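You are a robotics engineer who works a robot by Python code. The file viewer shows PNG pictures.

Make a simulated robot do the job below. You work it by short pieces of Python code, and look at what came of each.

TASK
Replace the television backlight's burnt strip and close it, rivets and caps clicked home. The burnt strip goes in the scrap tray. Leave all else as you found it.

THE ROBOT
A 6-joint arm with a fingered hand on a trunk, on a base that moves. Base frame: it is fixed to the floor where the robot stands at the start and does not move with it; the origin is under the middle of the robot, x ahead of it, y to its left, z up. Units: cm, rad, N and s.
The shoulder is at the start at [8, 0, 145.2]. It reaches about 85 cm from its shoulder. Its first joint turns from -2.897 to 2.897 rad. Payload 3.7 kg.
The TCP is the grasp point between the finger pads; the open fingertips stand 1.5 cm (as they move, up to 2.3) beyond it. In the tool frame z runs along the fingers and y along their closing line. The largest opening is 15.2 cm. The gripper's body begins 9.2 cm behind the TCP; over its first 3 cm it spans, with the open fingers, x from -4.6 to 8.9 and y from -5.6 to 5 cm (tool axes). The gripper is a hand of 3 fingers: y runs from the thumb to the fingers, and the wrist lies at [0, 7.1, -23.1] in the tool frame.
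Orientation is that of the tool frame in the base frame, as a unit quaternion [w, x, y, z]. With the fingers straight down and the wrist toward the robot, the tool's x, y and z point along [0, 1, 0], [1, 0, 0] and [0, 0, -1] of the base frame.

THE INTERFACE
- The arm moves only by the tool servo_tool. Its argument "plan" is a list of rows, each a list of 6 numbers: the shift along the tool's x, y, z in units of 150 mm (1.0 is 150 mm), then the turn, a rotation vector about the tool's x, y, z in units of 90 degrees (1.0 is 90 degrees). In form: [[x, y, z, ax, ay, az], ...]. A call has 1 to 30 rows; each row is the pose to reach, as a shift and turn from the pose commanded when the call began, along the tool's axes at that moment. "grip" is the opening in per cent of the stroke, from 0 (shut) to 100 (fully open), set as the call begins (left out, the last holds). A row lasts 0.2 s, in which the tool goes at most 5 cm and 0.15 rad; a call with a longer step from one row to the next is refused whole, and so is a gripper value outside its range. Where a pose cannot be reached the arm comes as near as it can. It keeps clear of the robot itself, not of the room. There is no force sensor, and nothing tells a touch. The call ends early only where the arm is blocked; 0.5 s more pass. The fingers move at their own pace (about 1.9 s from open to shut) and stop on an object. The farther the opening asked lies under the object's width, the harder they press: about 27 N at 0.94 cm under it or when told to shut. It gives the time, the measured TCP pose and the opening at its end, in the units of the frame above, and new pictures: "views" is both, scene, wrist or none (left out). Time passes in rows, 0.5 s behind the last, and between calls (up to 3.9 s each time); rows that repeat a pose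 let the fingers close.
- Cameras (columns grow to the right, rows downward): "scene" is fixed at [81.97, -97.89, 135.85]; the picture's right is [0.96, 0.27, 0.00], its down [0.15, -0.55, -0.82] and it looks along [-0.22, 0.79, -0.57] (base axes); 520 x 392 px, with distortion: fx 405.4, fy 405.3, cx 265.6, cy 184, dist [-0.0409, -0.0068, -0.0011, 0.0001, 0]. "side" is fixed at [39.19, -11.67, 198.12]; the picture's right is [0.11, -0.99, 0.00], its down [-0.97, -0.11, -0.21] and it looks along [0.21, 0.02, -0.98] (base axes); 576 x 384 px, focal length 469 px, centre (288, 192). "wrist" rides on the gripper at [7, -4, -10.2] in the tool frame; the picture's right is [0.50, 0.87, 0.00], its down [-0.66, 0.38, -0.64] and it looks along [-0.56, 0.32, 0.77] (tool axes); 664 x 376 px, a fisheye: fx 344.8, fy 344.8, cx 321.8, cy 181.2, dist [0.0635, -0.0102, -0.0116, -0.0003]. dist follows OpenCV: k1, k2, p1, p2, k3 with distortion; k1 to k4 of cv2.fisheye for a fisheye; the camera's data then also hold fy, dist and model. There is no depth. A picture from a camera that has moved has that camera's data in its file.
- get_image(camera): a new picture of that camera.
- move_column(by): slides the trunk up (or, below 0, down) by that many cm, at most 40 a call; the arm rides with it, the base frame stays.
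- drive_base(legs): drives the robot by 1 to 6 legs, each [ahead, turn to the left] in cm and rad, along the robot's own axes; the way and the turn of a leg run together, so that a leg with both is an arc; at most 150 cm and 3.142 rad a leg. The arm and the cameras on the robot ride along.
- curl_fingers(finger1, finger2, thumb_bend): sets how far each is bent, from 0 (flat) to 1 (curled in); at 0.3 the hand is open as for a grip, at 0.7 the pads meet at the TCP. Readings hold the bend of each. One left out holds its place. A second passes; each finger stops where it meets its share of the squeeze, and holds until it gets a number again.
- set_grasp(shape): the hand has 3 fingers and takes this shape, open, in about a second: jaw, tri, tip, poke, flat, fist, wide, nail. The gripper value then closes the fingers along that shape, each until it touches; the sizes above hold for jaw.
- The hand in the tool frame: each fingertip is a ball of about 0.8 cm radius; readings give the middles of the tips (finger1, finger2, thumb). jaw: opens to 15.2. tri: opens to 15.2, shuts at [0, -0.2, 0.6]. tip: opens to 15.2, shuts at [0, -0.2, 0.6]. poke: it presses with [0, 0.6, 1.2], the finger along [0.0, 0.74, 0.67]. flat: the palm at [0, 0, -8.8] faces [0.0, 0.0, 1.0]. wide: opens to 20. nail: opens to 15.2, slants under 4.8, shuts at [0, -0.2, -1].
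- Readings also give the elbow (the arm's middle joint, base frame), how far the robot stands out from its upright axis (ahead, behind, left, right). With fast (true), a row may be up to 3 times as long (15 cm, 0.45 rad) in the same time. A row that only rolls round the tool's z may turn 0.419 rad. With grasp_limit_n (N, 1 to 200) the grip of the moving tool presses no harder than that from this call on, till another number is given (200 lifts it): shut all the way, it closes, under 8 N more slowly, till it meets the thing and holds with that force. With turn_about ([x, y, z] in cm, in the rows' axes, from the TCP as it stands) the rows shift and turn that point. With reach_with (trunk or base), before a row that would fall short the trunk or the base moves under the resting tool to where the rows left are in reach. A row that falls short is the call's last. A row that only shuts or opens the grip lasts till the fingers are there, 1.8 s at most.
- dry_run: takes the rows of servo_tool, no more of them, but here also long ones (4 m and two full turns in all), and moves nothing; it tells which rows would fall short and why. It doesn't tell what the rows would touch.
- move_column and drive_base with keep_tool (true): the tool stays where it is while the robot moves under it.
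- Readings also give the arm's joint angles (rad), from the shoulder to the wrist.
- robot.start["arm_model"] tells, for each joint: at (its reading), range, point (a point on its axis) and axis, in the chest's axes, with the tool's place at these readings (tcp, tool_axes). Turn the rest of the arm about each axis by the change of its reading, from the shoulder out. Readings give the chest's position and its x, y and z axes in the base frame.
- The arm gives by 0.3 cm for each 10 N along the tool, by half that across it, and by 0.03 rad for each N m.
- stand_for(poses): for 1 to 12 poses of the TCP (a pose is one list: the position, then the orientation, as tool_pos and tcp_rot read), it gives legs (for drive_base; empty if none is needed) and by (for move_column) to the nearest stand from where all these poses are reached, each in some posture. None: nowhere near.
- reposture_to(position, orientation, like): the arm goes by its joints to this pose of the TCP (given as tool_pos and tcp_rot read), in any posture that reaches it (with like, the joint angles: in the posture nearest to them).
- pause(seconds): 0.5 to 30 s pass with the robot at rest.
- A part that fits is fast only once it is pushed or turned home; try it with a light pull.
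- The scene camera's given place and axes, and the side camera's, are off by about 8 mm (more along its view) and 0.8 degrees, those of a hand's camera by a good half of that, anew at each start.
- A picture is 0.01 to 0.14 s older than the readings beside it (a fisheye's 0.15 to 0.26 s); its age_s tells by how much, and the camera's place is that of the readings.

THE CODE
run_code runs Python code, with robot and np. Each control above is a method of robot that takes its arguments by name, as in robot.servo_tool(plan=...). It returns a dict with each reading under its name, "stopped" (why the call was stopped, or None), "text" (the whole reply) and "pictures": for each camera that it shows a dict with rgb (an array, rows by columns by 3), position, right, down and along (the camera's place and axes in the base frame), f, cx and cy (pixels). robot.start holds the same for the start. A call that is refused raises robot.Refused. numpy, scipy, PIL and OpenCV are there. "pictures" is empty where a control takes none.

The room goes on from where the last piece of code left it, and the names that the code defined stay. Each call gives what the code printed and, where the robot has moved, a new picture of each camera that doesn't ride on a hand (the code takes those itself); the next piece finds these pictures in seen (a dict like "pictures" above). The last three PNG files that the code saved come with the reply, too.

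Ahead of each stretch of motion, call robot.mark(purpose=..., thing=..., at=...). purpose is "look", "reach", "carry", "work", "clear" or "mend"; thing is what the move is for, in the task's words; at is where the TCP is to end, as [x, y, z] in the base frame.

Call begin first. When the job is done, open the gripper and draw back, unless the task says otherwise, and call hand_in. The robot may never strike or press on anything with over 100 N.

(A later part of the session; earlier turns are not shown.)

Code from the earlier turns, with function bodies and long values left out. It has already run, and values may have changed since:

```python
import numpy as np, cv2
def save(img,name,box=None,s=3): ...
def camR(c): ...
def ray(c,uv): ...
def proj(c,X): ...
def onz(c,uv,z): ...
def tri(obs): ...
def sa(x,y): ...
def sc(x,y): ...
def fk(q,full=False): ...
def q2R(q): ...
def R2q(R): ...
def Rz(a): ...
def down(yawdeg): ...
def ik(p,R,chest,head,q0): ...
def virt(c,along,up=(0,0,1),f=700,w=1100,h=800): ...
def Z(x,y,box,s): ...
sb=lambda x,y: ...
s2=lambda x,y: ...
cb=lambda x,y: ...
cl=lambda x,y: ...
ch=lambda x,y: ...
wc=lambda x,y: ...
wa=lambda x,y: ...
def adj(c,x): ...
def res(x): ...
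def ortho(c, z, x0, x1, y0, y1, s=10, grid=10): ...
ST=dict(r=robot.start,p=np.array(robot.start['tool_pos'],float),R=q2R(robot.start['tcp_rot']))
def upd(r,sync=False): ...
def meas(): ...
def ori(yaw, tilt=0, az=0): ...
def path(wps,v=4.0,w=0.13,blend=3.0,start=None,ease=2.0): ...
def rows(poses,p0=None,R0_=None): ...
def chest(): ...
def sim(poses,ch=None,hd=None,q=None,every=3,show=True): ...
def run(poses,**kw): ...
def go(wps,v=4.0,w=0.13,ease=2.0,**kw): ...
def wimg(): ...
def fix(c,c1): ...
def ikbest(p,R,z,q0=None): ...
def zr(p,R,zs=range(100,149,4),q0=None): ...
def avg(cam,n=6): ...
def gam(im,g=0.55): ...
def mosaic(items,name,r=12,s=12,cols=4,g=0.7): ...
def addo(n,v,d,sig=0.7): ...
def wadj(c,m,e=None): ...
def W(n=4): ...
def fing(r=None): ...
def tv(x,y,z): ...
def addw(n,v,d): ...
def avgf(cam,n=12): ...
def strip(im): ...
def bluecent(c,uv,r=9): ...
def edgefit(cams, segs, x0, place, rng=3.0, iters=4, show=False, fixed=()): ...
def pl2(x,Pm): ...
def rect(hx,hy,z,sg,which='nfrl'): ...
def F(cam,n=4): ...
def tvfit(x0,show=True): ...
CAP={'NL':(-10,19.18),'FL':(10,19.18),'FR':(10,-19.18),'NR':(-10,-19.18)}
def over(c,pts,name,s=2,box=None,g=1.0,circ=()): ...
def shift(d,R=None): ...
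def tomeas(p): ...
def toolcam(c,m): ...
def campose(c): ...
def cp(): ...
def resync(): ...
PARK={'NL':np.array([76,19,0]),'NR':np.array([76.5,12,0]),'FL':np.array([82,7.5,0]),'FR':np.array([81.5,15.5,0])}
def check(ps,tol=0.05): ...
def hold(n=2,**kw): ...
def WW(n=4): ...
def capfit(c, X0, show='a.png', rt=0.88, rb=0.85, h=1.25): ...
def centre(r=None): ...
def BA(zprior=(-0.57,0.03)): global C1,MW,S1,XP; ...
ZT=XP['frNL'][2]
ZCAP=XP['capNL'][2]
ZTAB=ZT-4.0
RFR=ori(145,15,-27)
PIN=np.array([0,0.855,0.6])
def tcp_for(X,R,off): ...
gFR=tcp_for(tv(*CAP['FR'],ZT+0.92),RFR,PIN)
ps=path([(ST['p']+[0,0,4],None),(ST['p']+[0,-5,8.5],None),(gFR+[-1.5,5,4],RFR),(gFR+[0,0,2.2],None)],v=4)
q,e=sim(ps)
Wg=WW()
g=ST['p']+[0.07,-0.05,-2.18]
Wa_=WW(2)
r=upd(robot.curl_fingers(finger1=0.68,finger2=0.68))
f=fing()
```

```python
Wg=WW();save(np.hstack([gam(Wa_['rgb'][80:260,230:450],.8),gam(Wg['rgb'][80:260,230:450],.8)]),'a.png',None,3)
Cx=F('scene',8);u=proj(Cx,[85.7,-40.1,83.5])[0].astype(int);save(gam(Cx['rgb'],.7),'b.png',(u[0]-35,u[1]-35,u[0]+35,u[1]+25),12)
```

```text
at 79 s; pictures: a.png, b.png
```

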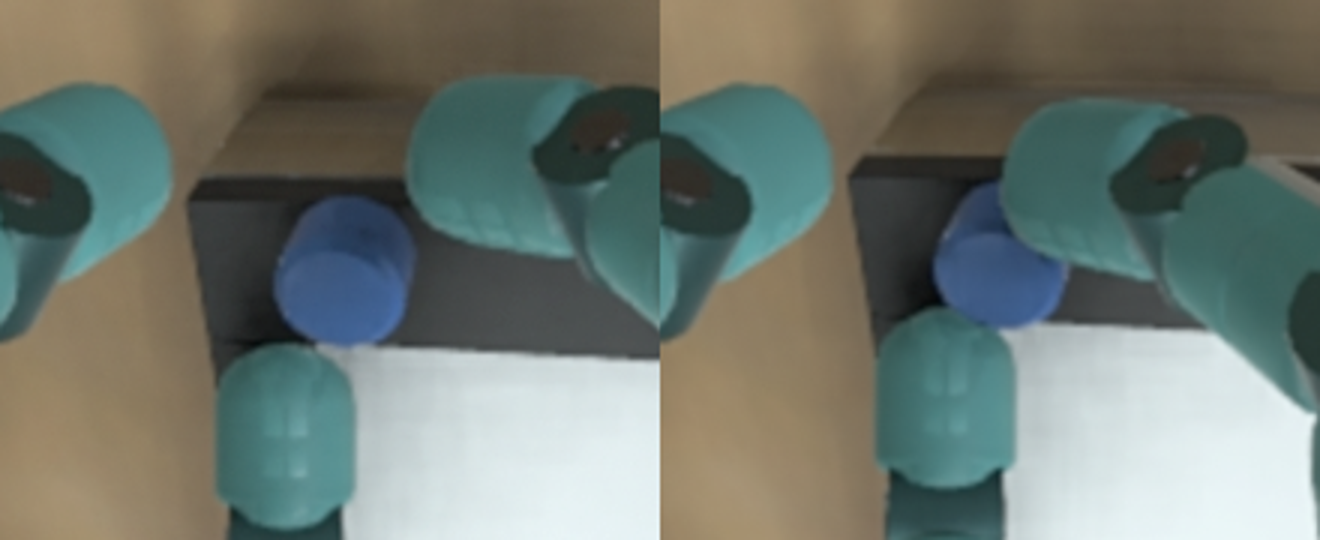

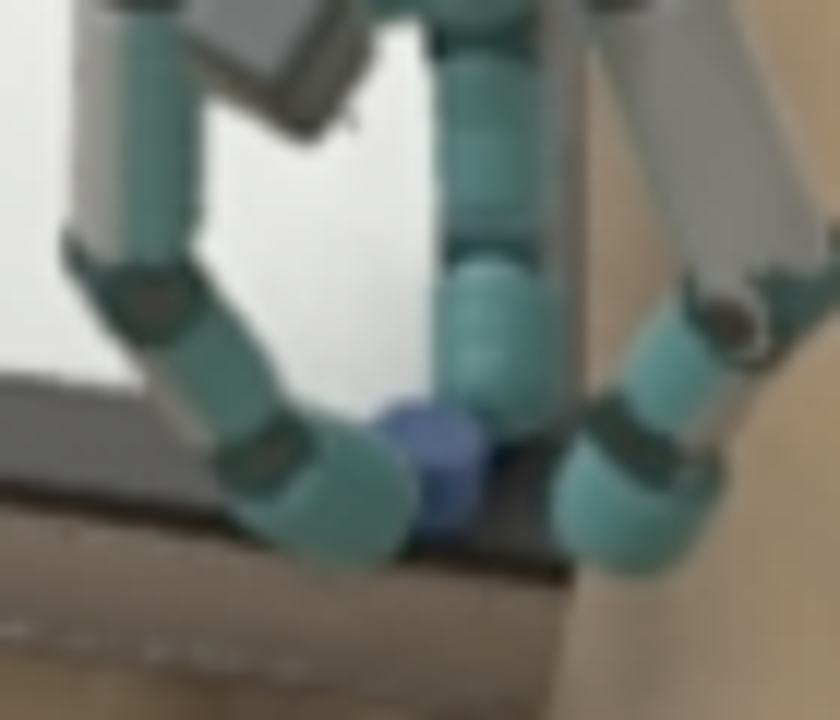

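```python
g=ST['p']+[0,0,0.38]
r=run([(g,ST['R'])]*2);f=fing();print(cp()[0],r['chest axes'],np.linalg.norm(f[0]-f[1]))
if np.linalg.norm(f[0]-f[1])>3.15:
    r=upd(robot.curl_fingers(finger1=0.69,finger2=0.69));f=fing();print(r['tool_pos'],cp()[0],r['chest axes'],np.linalg.norm(f[0]-f[1]))
Wg=WW();save(gam(Wg['rgb'][80:260,230:450],.8),'a.png',None,4)
```

```text
t 79.9 at [ 86.29 -40.54  83.97] err [-0.06  0.03 -0.22] rot 0.007 gap 2.32 q [ 0.08  1.29  0.39 -0.2  -0.74 -2.86]
bend [0.64, 0.61, 0.6] tips tool [[1.51, 0.9, 0.85], [-1.9, 1.11, 1.03], [-0.05, -2.62, 0.62]] 
 world [[84.92, -41.38, 82.87], [86.72, -38.48, 82.76], [88.54, -42.02, 84.03]]
[ 86.29 -40.47  84.08] [[0.9431, -0.3325, 0.0006], [0.3325, 0.9431, -0.0001], [-0.0006, 0.0003, 1.0]] 3.421198620366848
bend [0.64, 0.61, 0.6] tips tool [[1.53, 0.91, 0.93], [-1.9, 1.11, 1.03], [-0.05, -2.62, 0.62]] 
 world [[84.92, -41.39, 82.79], [86.73, -38.47, 82.76], [88.55, -42.01, 84.03]]
[86.3, -40.53, 83.97] [ 86.29 -40.46  84.07] [[0.9431, -0.3324, 0.0006], [0.3324, 0.9431, -0.0001], [-0.0006, 0.0003, 1.0]] 3.4372809021085353
at 81 s; pictures: scene, side, a.png
```

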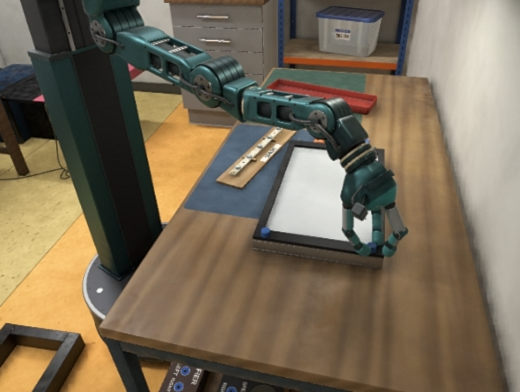

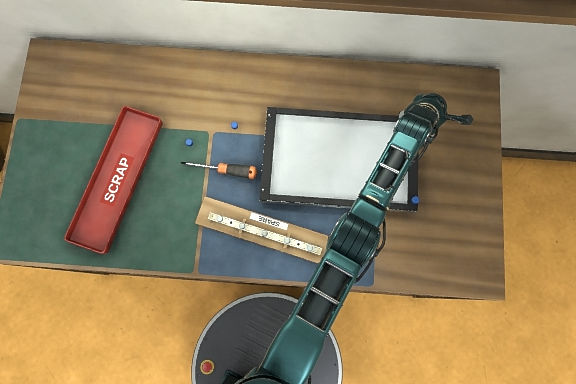

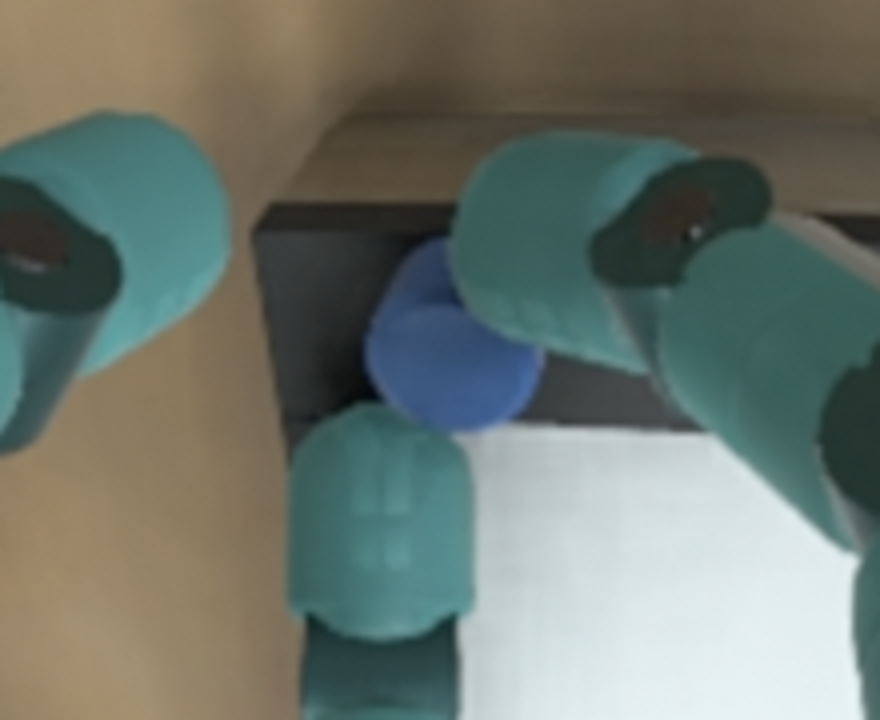

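```python
robot.mark(purpose="mend",thing="far right cap",at=ST['p'].tolist())
r=upd(robot.curl_fingers(finger1=0.595,finger2=0.58));f=fing();print(r['tool_pos'],cp()[0],r['chest axes'],np.linalg.norm(f[0]-f[1]))
```

```text
bend [0.59, 0.56, 0.6] tips tool [[2.41, 1.37, 0.73], [-2.9, 1.74, 0.69], [-0.05, -2.62, 0.62]] 
 world [[84.08, -42.11, 82.92], [86.78, -37.53, 83.04], [88.61, -42.28, 84.14]]
[86.36, -40.8, 84.06] [ 86.3  -40.6   84.06] [[0.9431, -0.3324, 0.0], [0.3324, 0.9431, 0.0], [0.0, 0.0, 1.0]] 5.3230254555093
at 82 s; pictures: scene, side
```

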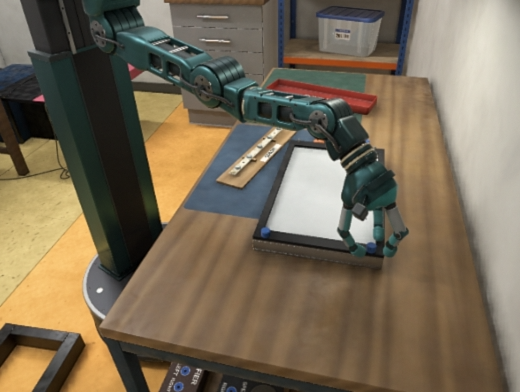

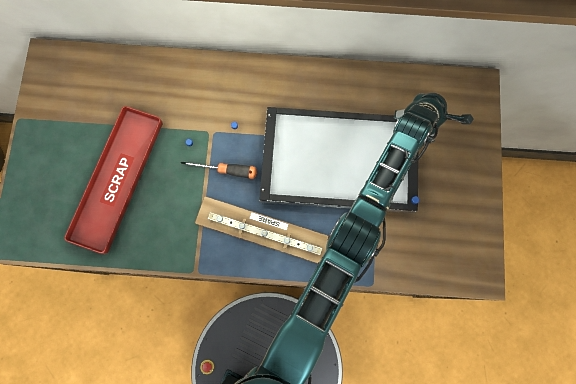

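```python
r=run([(ST['p']+[0,0.05,0.1],ST['R'])]);print(cp()[0])
r=upd(robot.curl_fingers(finger1=0.685,finger2=0.685));f=fing();print(r['tool_pos'],cp()[0],r['chest axes'],np.linalg.norm(f[0]-f[1]))
Wg=WW();save(gam(Wg['rgb'][80:260,230:450],.8),'a.png',None,4)
```

```text
t 82.6 at [ 86.36 -40.52  84.25] err [ 0.01  0.   -0.04] rot 0.006 gap 3.28 q [ 0.08  1.29  0.39 -0.2  -0.74 -2.86]
[ 86.41 -40.51  84.21]
bend [0.65, 0.64, 0.6] tips tool [[1.42, 0.85, 0.8], [-1.57, 0.86, 0.76], [-0.05, -2.62, 0.62]] 
 world [[84.97, -41.43, 83.29], [86.65, -38.96, 83.43], [88.5, -42.13, 84.41]]
[86.26, -40.64, 84.33] [ 86.36 -40.71  84.34] [[0.9431, -0.3326, 0.0003], [0.3326, 0.9431, 0.0002], [-0.0003, -0.0001, 1.0]] 2.9902842674234145
at 84 s; pictures: scene, side, a.png
```

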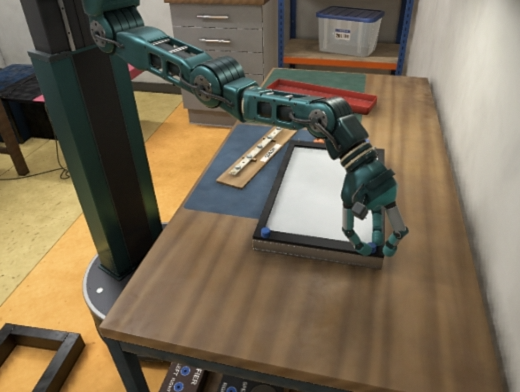

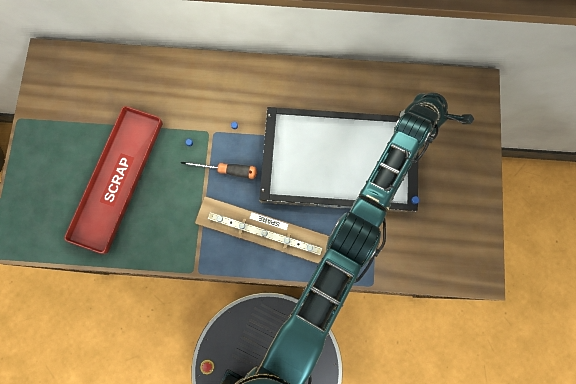

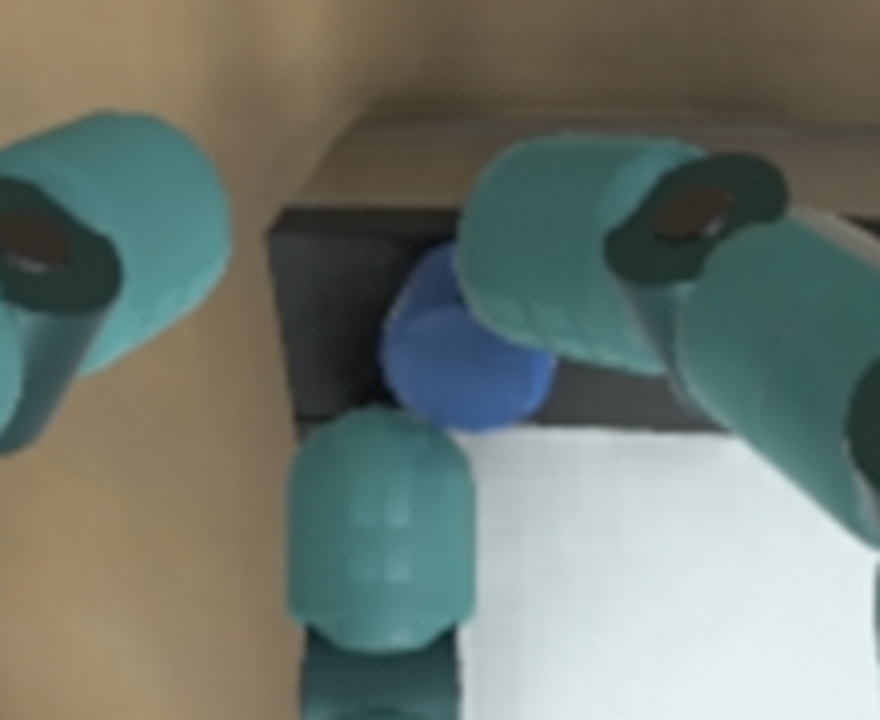

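```python
robot.mark(purpose="work",thing="pull the far right cap",at=(ST['p']+[0,0,2.2]).tolist())
r=go([(ST['p']+[0,0,2.2],None)],v=0.6);f=fing();print(np.linalg.norm(f[0]-f[1]))
Wg=WW();save(gam(Wg['rgb'][60:260,230:450],.8),'a.png',None,4)
Cx=F('scene',8);u=proj(Cx,[85.7,-40.1,84.5])[0].astype(int);save(gam(Cx['rgb'],.7),'b.png',(u[0]-35,u[1]-35,u[0]+35,u[1]+25),12)
```

```text
t 85.5 at [ 86.29 -40.51  86.57] err [-0.06  0.01  0.08] rot 0.006 gap 2.03 q [ 0.08  1.3   0.46 -0.18 -0.82 -2.88]
bend [0.67, 0.67, 0.6] tips tool [[1.16, 0.7, 0.64], [-1.22, 0.69, 0.71], [-0.05, -2.62, 0.62]] 
 world [[85.23, -41.15, 85.73], [86.6, -39.21, 85.75], [88.54, -41.99, 86.65]]
2.381050188467267
at 86 s; pictures: scene, side, a.png, b.png
```

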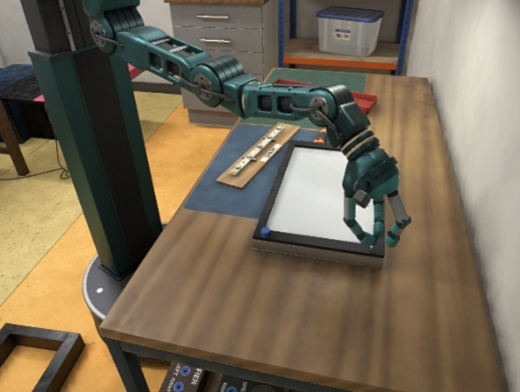

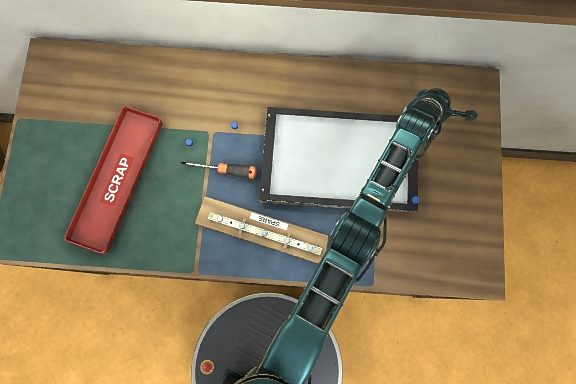

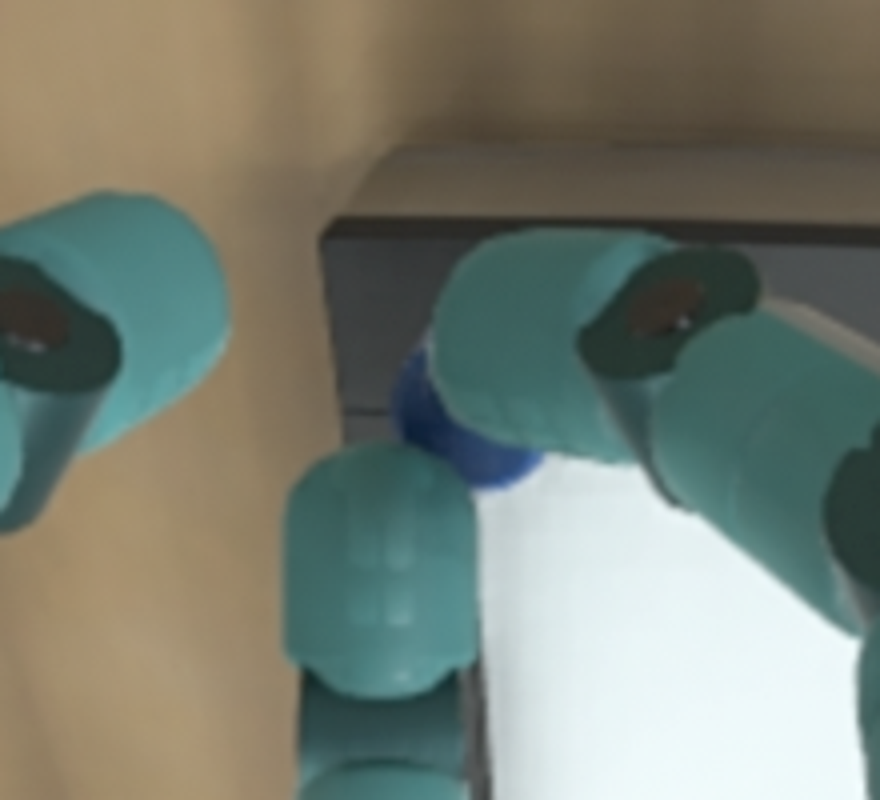

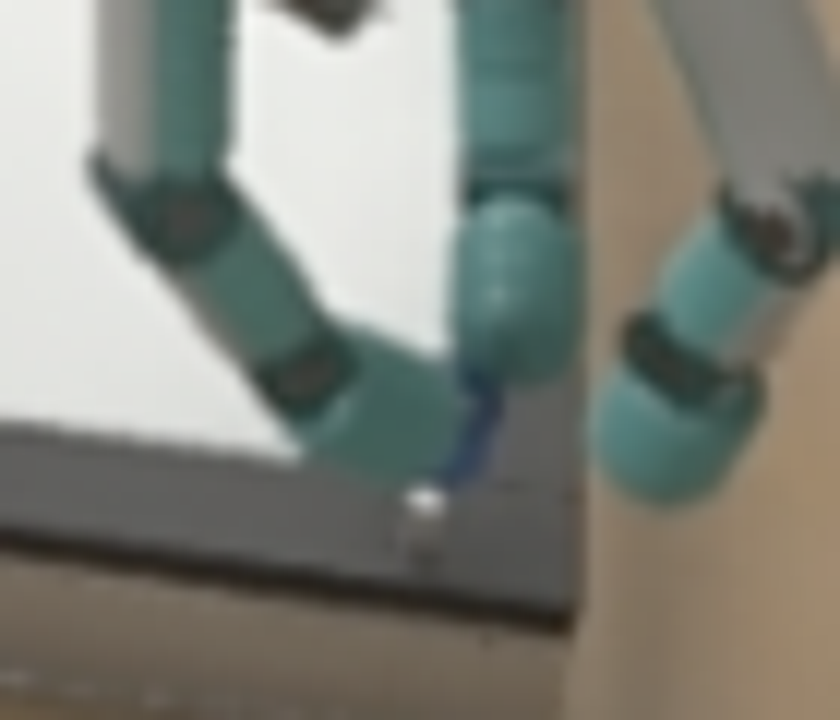

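```python
Wg=WW(10);save(gam(Wg['rgb'][120:200,300:380],.55),'a.png',None,12)
Cx=F('scene',16);u=proj(Cx,[85.9,-40.2,85.3])[0].astype(int);save(gam(Cx['rgb'],.55),'b.png',(u[0]-14,u[1]-14,u[0]+14,u[1]+14),32)
print(u,proj(Cx,fing()),proj(Wg,fing()))
Sx=F('side',8);save(gam(Sx['rgb'],.6),'c.png',(390,80,480,160),10)
```

```text
bend [0.67, 0.67, 0.6] tips tool [[1.16, 0.7, 0.64], [-1.22, 0.69, 0.71], [-0.05, -2.62, 0.62]] 
 world [[85.23, -41.15, 85.73], [86.6, -39.21, 85.75], [88.54, -41.99, 86.65]]
bend [0.67, 0.67, 0.6] tips tool [[1.16, 0.7, 0.64], [-1.22, 0.69, 0.71], [-0.05, -2.62, 0.62]] 
 world [[85.23, -41.15, 85.73], [86.6, -39.21, 85.75], [88.54, -41.99, 86.65]]
[373 237] [[369.9  238.41]
 [378.24 232.55]
 [389.58 240.83]] [[355.63 146.7 ]
 [325.38 185.15]
 [266.53 134.31]]
at 86 s; pictures: a.png, b.png, c.png
```

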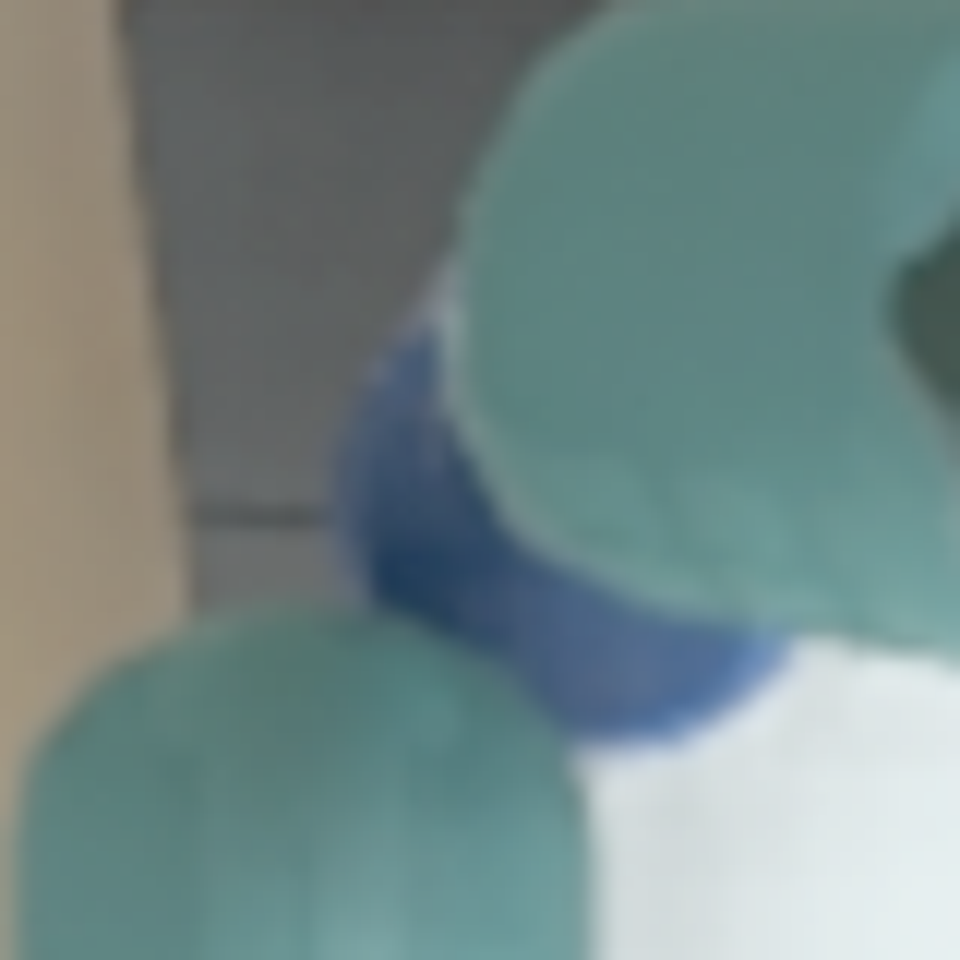

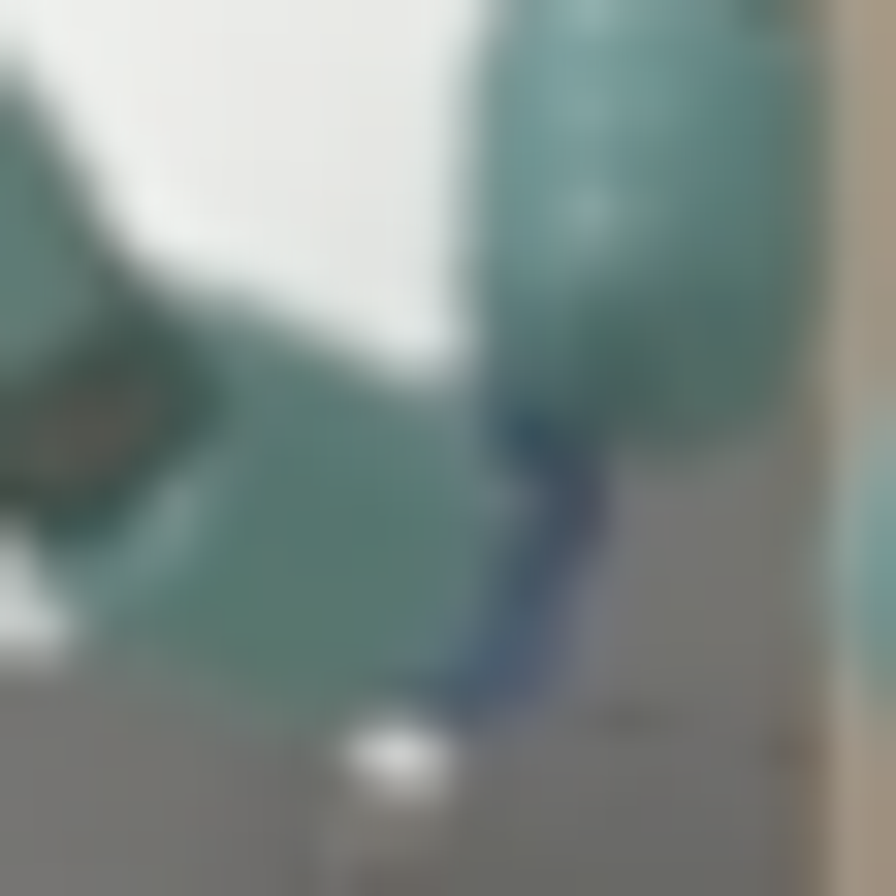

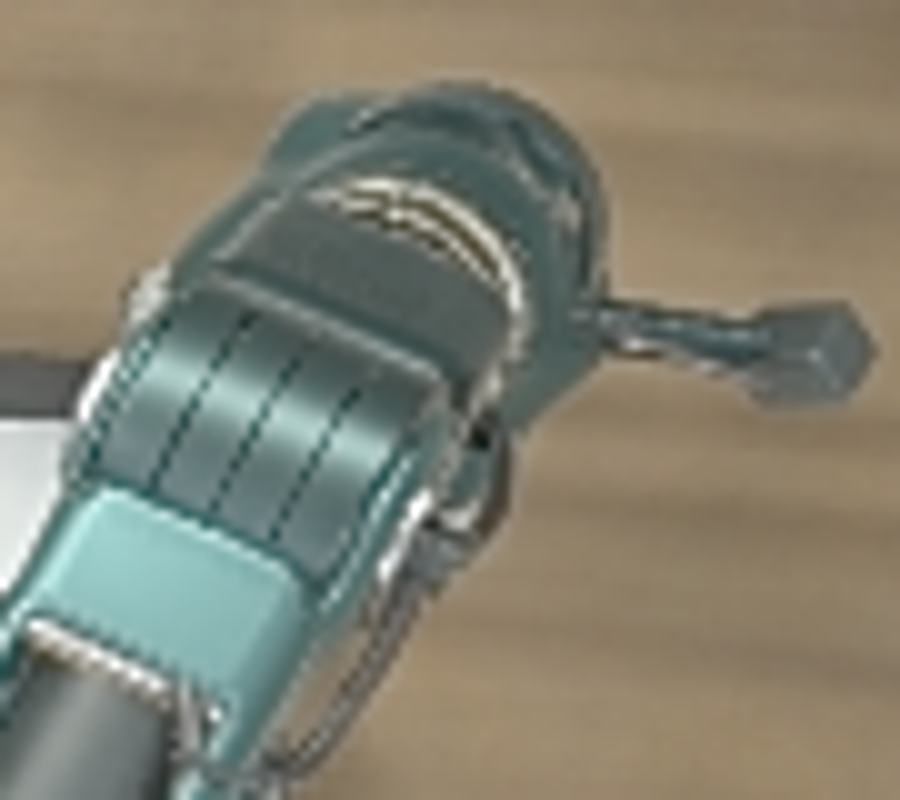

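```python
def capdraw(c,im,x0,y0,s,top,ax,col):
    ax=np.array(ax,float);ax/=np.linalg.norm(ax);e1=np.cross(ax,[0.3,0.5,0.1]);e1/=np.linalg.norm(e1);e2=np.cross(ax,e1)
    a=np.linspace(0,2*np.pi,40)[:,None];ci=np.cos(a)*e1+np.sin(a)*e2
    for rr,dd in ((.77,0),(.9,.13),(.88,1.27)):
        cv2.polylines(im,[((proj(c,top-ax*dd+rr*ci)-[x0,y0]+.5)*s).astype(np.int32)],True,col,1)
ff=np.array(ST['r']['fingertips'])@Wg['cR'].T+Wg['cp'];mid=(ff[0]+ff[1])/2;xl=(ff[0]-ff[1])/np.linalg.norm(ff[0]-ff[1])
hyp=[(mid+[-0.05,0.05,-0.55],[0,0,1]),(mid+0.63*xl+[0,0,-0.4],xl)]
rowsI=[]
for top,ax in hyp:
    a_=cv2.resize(gam(Wg['rgb'][120:200,300:380],.55),None,fx=7,fy=7,interpolation=cv2.INTER_CUBIC);capdraw(Wg,a_,300,120,7,top,ax,(255,255,0))
    b_=cv2.resize(gam(Cx['rgb'][u[1]-14:u[1]+14,u[0]-14:u[0]+14],.55),None,fx=20,fy=20,interpolation=cv2.INTER_CUBIC);capdraw(Cx,b_,u[0]-14,u[1]-14,20,top,ax,(255,255,0))
    q=(proj(Cx,[85.72,-40.15,ZT+0.85])[0]-[u[0]-14,u[1]-14]+.5)*20;cv2.circle(b_,(int(q[0]),int(q[1])),4,(255,0,0),-1)
    rowsI.append(np.hstack([a_,b_]))
save(np.vstack(rowsI),'a.png',None,1)
```

```text
at 86 s; pictures: a.png
```

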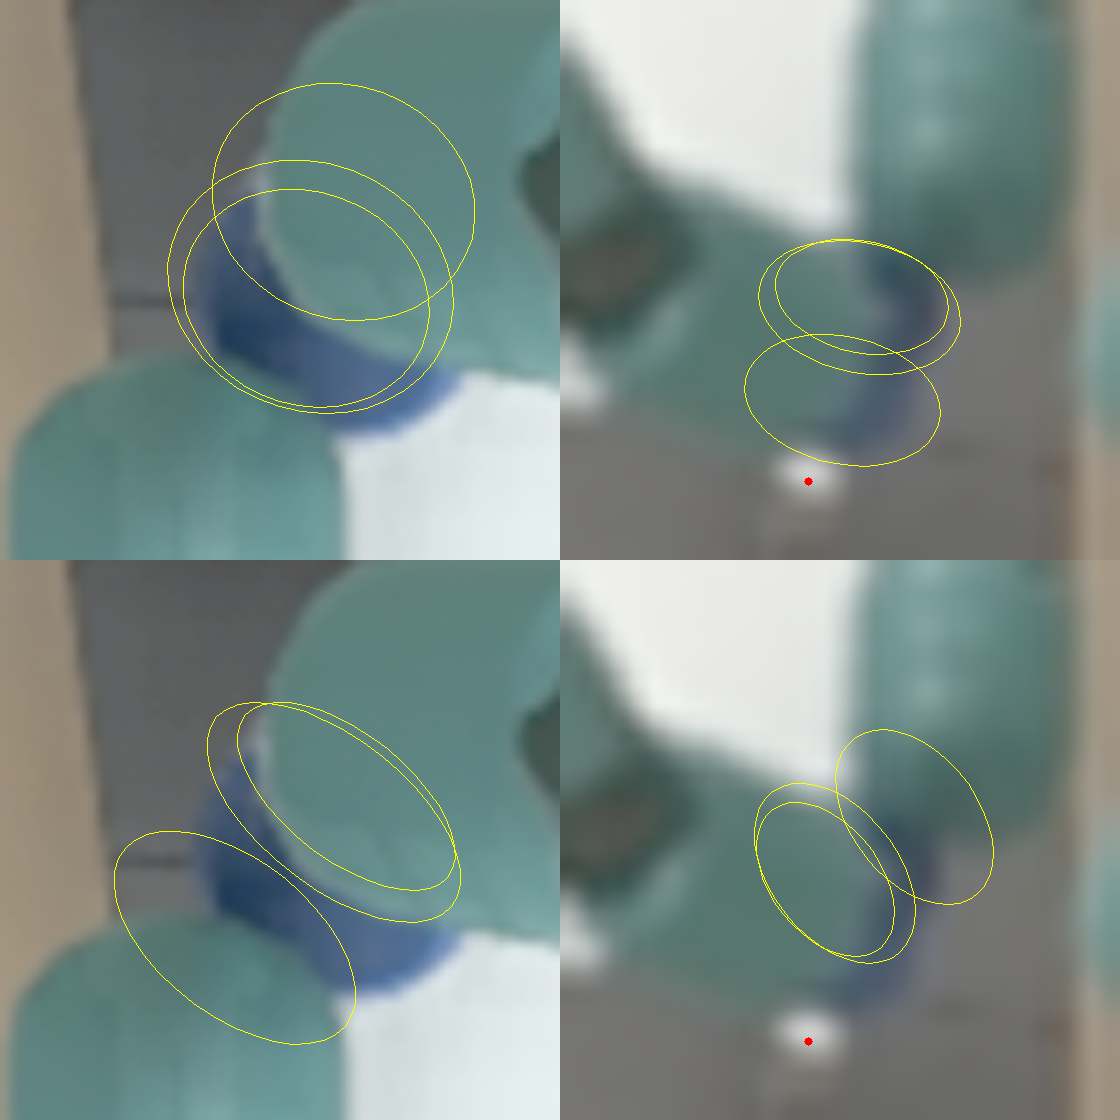

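```python
Rp=Rz(np.radians(30))@RFR
off=ST['R'].T@(np.array([85.78,-40.1,83.92])-np.array([86.32,-40.52,86.53]))
d=tcp_for(PARK['FR']+[0,0,ZTAB],Rp,off);print(d)
robot.mark(purpose="carry",thing="far right cap",at=d.tolist())
run(check(path([(ST['p']+[-4,8,0],None),((79,0,86.6),Rz(np.radians(22))@RFR),(d+[-0.5,-2.5,4.5],Rp),(d+[0,0,2.5],None),(d+[0,0,0.0],None)],v=3.6,ease=2.5)));f=fing();print(np.linalg.norm(f[0]-f[1]),cp()[0])
Wg=WW();save(gam(Wg['rgb'][60:260,230:450],.8),'a.png',None,4)
```

```text
[82.18 15.41 80.68]
t 89.9 at [82.05 15.35 80.73] err [-0.13 -0.06  0.05] rot 0.005 gap 2.01 q [-0.81  0.95  1.03 -0.47 -1.14 -2.56]
bend [0.67, 0.67, 0.6] tips tool [[1.16, 0.7, 0.64], [-1.22, 0.69, 0.71], [-0.05, -2.62, 0.62]] 
 world [[81.44, 14.27, 79.89], [81.67, 16.64, 79.91], [84.74, 15.17, 80.79]]
2.381050188467266 [82.13 15.44 80.79]
at 90 s; pictures: scene, side, a.png
```

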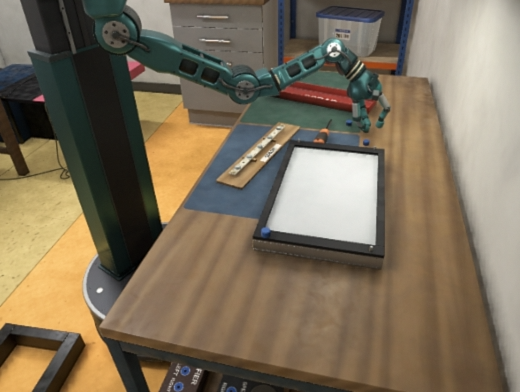

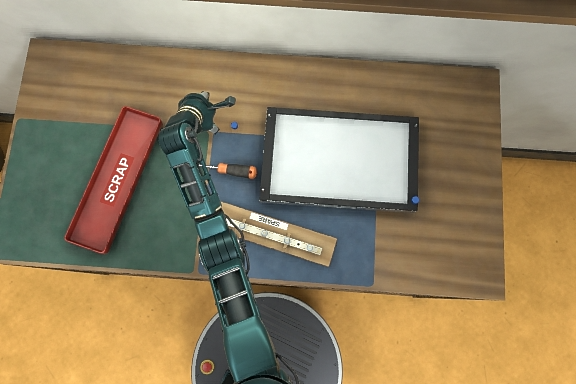

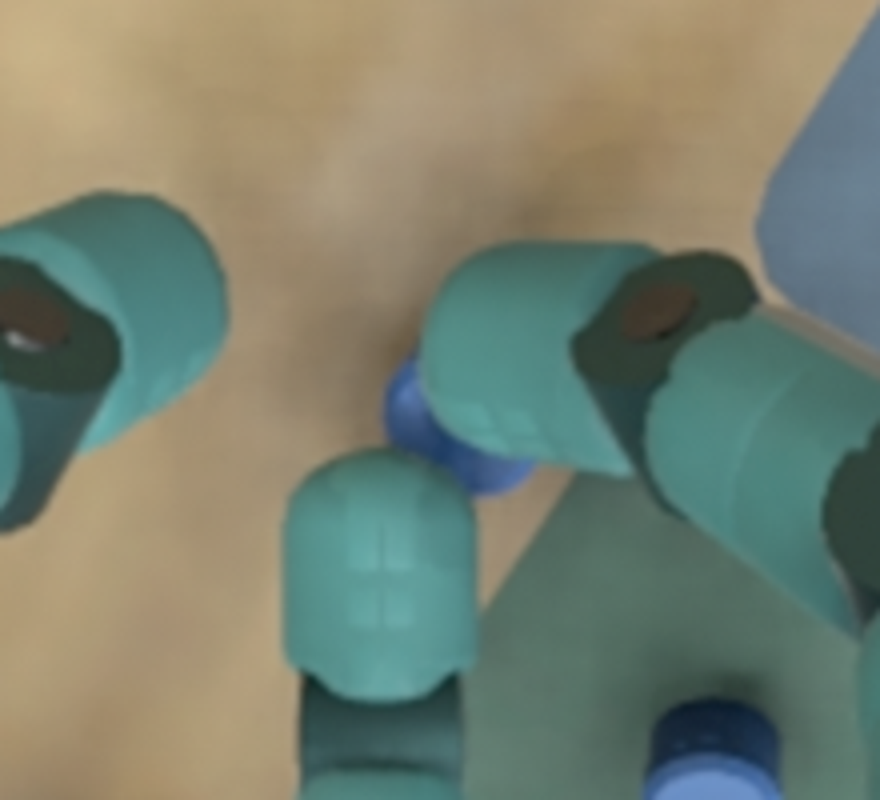

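```python
robot.mark(purpose="clear",thing="far right cap",at=(ST['p']+[0,0,4]).tolist())
r=run([(ST['p']+[0,0,-0.1],ST['R'])]*2,grip=22,grasp_limit_n=200);fing()
Wa_=WW(2);save(gam(Wa_['rgb'][60:260,230:450],.8),'a.png',None,3)
h=tv(*CAP['NR'],85.7)
robot.mark(purpose="reach",thing="near right cap",at=tv(*CAP['NR'],83.58).tolist())
run(check(path([(ST['p']+[0,0,3.5],None),(ST['p']+[-2,-6,7],None),(h+[1,4,1.5],down(122)),(h,None)],v=4.2)));fing()
```

```text
t 90.8 at [82.1  15.28 80.51] err [-0.08 -0.13 -0.07] rot 0.005 gap 3.06 q [-0.81  0.95  1.03 -0.47 -1.14 -2.55]
bend [0.65, 0.65, 0.58] tips tool [[1.44, 0.88, 0.55], [-1.46, 0.92, 0.73], [-0.03, -2.98, 0.67]] 
 world [[81.27, 13.93, 79.7], [81.52, 16.83, 79.63], [85.14, 15.05, 80.62]]
t 94.5 at [ 65.92 -40.99  85.66] err [ 0.17 -0.22 -0.04] rot 0.005 gap 3.35 q [ 0.21  0.88  1.51 -0.3  -1.74 -2.82]
bend [0.61, 0.61, 0.61] tips tool [[2.19, 1.24, 0.62], [-2.25, 1.34, 0.71], [-0.04, -2.54, 0.59]] 
 world [[63.4, -41.09, 85.04], [67.13, -38.66, 84.96], [67.29, -43.13, 85.06]]
at 95 s; pictures: scene, side, a.png
```

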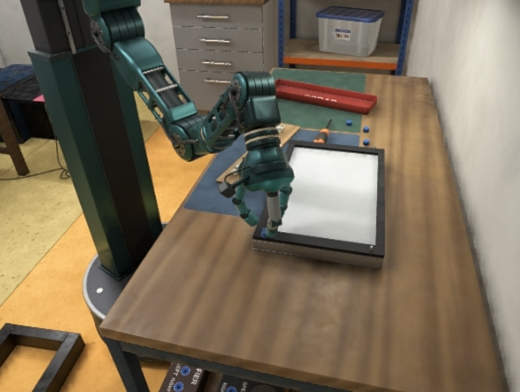

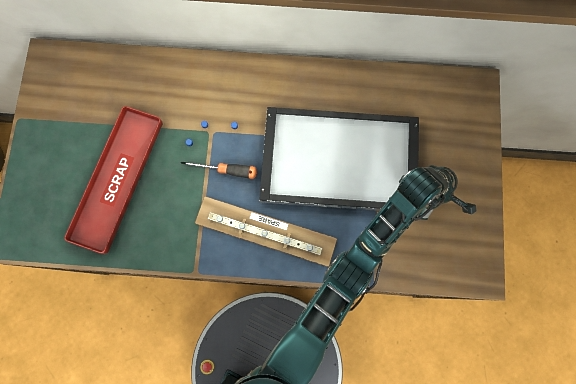

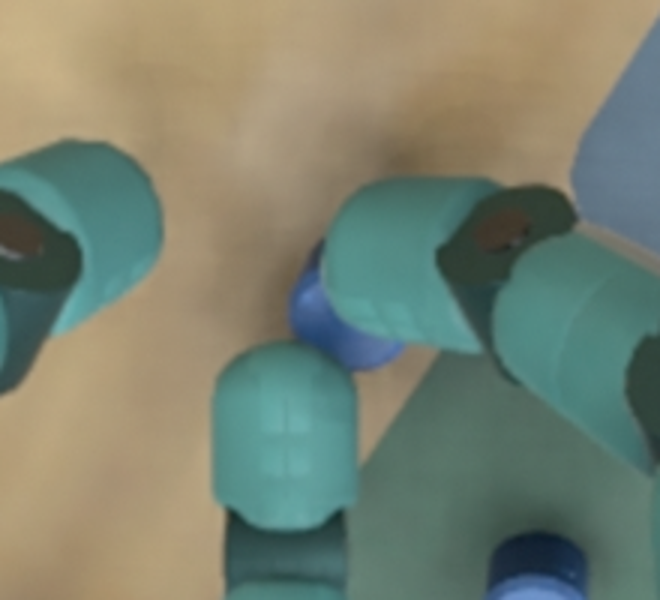

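```python
Wg=WW();X=capfit(Wg,tv(*CAP['NR'],ZCAP),rt=.9,rb=.88);print(Wg['cp'],meas()[0],ST['p'],tv(*CAP['NR'],ZCAP))
save(seen['side']['rgb'],'b.png',(150,90,300,200),5)
```

```text
cap [ 65.37 -41.81  83.35] med 0.41 rel hand [-0.5  -0.98 -2.32]
[ 65.87 -40.83  85.67] [ 65.92 -40.99  85.66] [ 65.75 -40.77  85.7 ] [ 65.75 -40.77  83.35]
at 95 s; pictures: a.png, b.png
```

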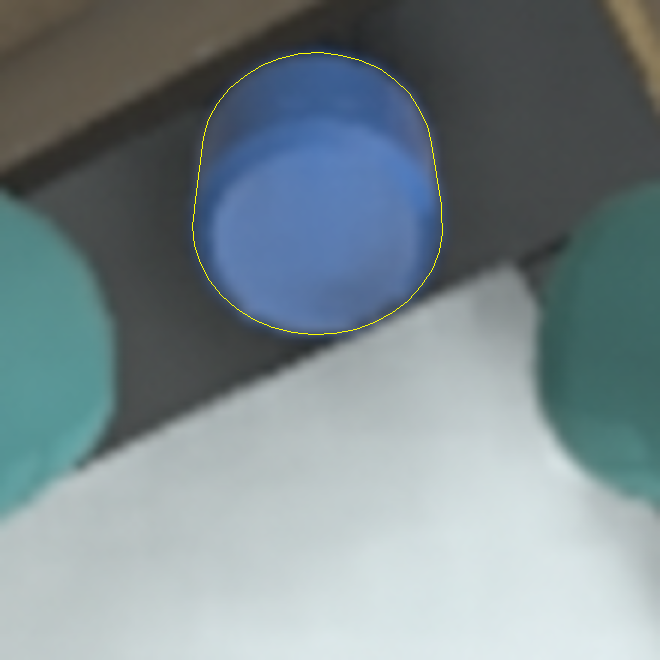

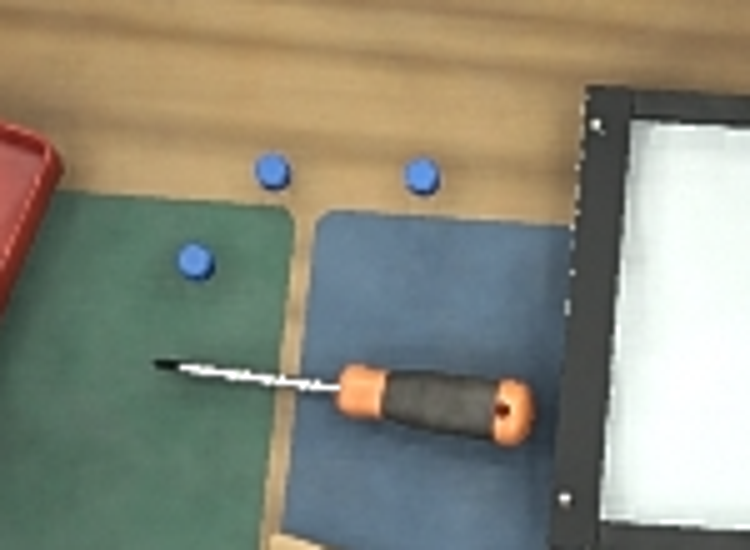

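```python
for i in range(20): c_=robot.get_image(camera='wrist')
Wg=WW(1);X=capfit(Wg,tv(*CAP['NR'],ZCAP),None,rt=.9,rb=.88)
r=upd(robot.pause(seconds=0.5));print(r['time_s'])
Wg=WW();X=capfit(Wg,tv(*CAP['NR'],ZCAP),rt=.9,rb=.88);print(Wg['cp'],meas()[0],ST['p'],tv(*CAP['NR'],ZCAP))
```

```text
cap [ 65.36 -41.82  83.35] med 0.42 rel hand [-0.5  -0.99 -2.32]
95.0
cap [ 65.77 -40.71  83.35] med 0.51 rel hand [-0.14  0.08 -2.43]
[ 65.91 -40.79  85.78] [ 65.91 -40.98  85.67] [ 65.75 -40.77  85.7 ] [ 65.75 -40.77  83.35]
at 95 s; pictures: scene, side, a.png
```

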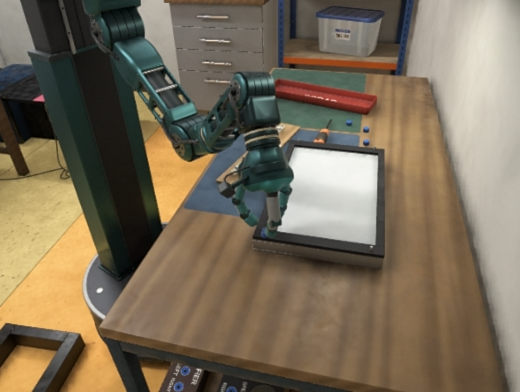

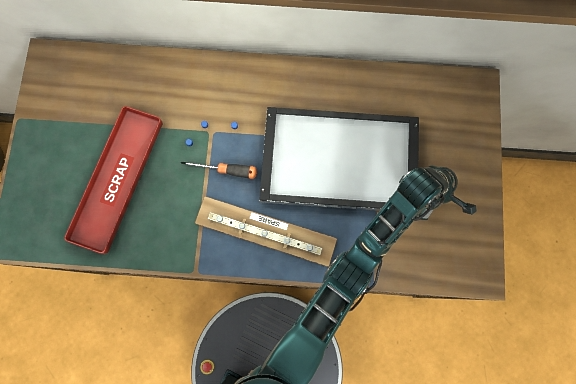

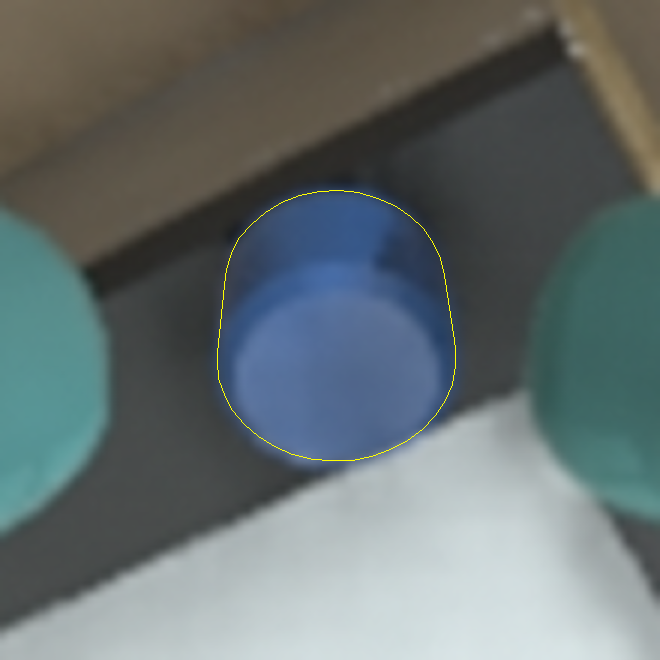

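```python
CAL=[('hoverNR',Wg['raw'])]
def look(n=4):
    upd(robot.pause(seconds=0.5));return WW(n)
g=np.array([ST['p'][0]-0.14,ST['p'][1]+0.1,83.56])
r=go([(g+[0,0,1.2],None),(g,None)],v=1.0)
r=hold(4,grip=6.5);fing();print(cp()[0],r['chest axes'],centre())
Wg=look();fing();CAL.append(('gripNR',Wg['raw']));save(gam(Wg['rgb'][80:260,220:440],.8),'a.png',None,4)
```

```text
t 96.1 at [ 65.58 -40.83  83.57] err [-0.03 -0.16  0.01] rot 0.004 gap 3.36 q [ 0.21  0.83  1.52 -0.3  -1.7  -2.81]
t 97.5 at [ 65.61 -40.84  83.59] err [-0.   -0.17  0.03] rot 0.004 gap 2.02 q [ 0.2   0.83  1.52 -0.3  -1.7  -2.81]
bend [0.68, 0.69, 0.65] tips tool [[1.16, 0.72, 0.37], [-1.15, 0.61, 0.3], [0.07, -1.5, 0.39]] 
 world [[64.24, -40.84, 83.22], [66.27, -39.72, 83.29], [66.34, -42.15, 83.2]]
[ 65.84 -40.72  83.57] [[0.9431, -0.3324, -0.0001], [0.3324, 0.9431, 0.0], [0.0001, 0.0, 1.0]] (array([ 0.04, -0.11]), np.float64(1.3917027289859))
bend [0.68, 0.69, 0.65] tips tool [[1.16, 0.72, 0.37], [-1.15, 0.61, 0.3], [0.07, -1.5, 0.39]] 
 world [[64.24, -40.84, 83.22], [66.27, -39.72, 83.29], [66.34, -42.15, 83.2]]
at 98 s; pictures: scene, side, a.png
```

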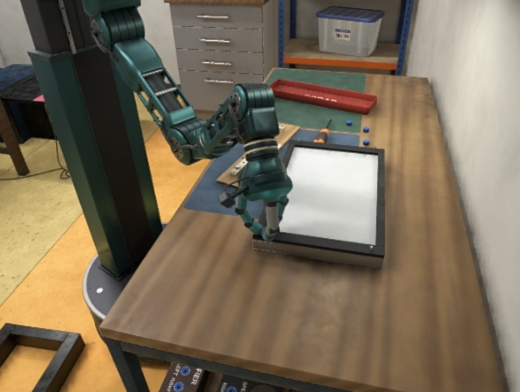

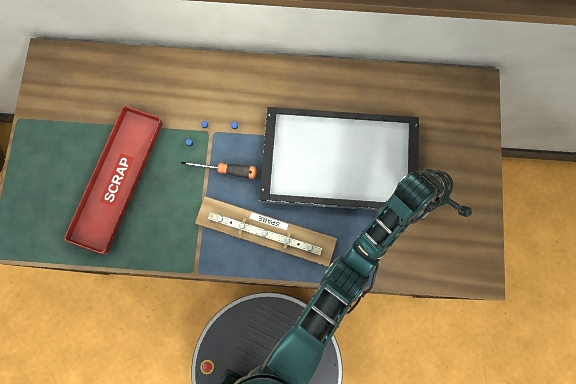

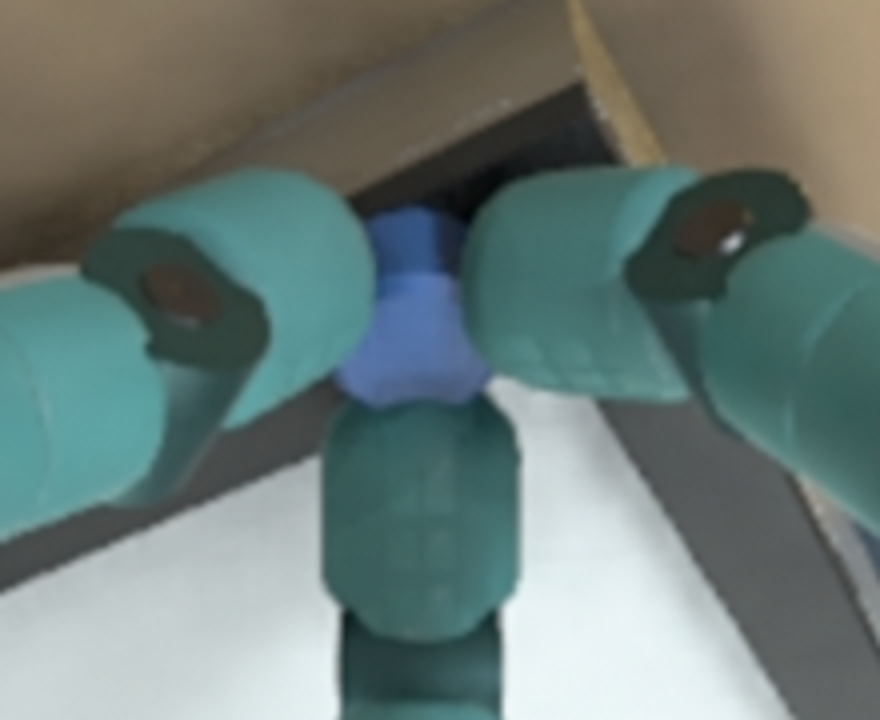

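```python
robot.mark(purpose="work",thing="pull the near right cap",at=(ST['p']+[0,0,2.2]).tolist())
r=go([(ST['p']+[0,0,2.2],None)],v=0.7);fing();print(centre())
Wg=look();CAL.append(('heldNR',Wg['raw']));save(gam(Wg['rgb'][60:260,220:440],.8),'a.png',None,4);print(Wg['cp'])
```

```text
t 99.5 at [ 65.6  -40.84  85.76] err [-0.01 -0.17 -0.  ] rot 0.004 gap 1.65 q [ 0.21  0.87  1.53 -0.3  -1.75 -2.82]
bend [0.7, 0.7, 0.67] tips tool [[0.91, 0.45, 0.26], [-0.88, 0.51, 0.28], [0.02, -0.9, 0.14]] 
 world [[64.59, -40.94, 85.5], [66.08, -39.94, 85.48], [66.06, -41.62, 85.62]]
(array([0.  , 0.08]), np.float64(0.9806674271069931))
[ 65.52 -40.77  85.58]
at 100 s; pictures: scene, side, a.png
```

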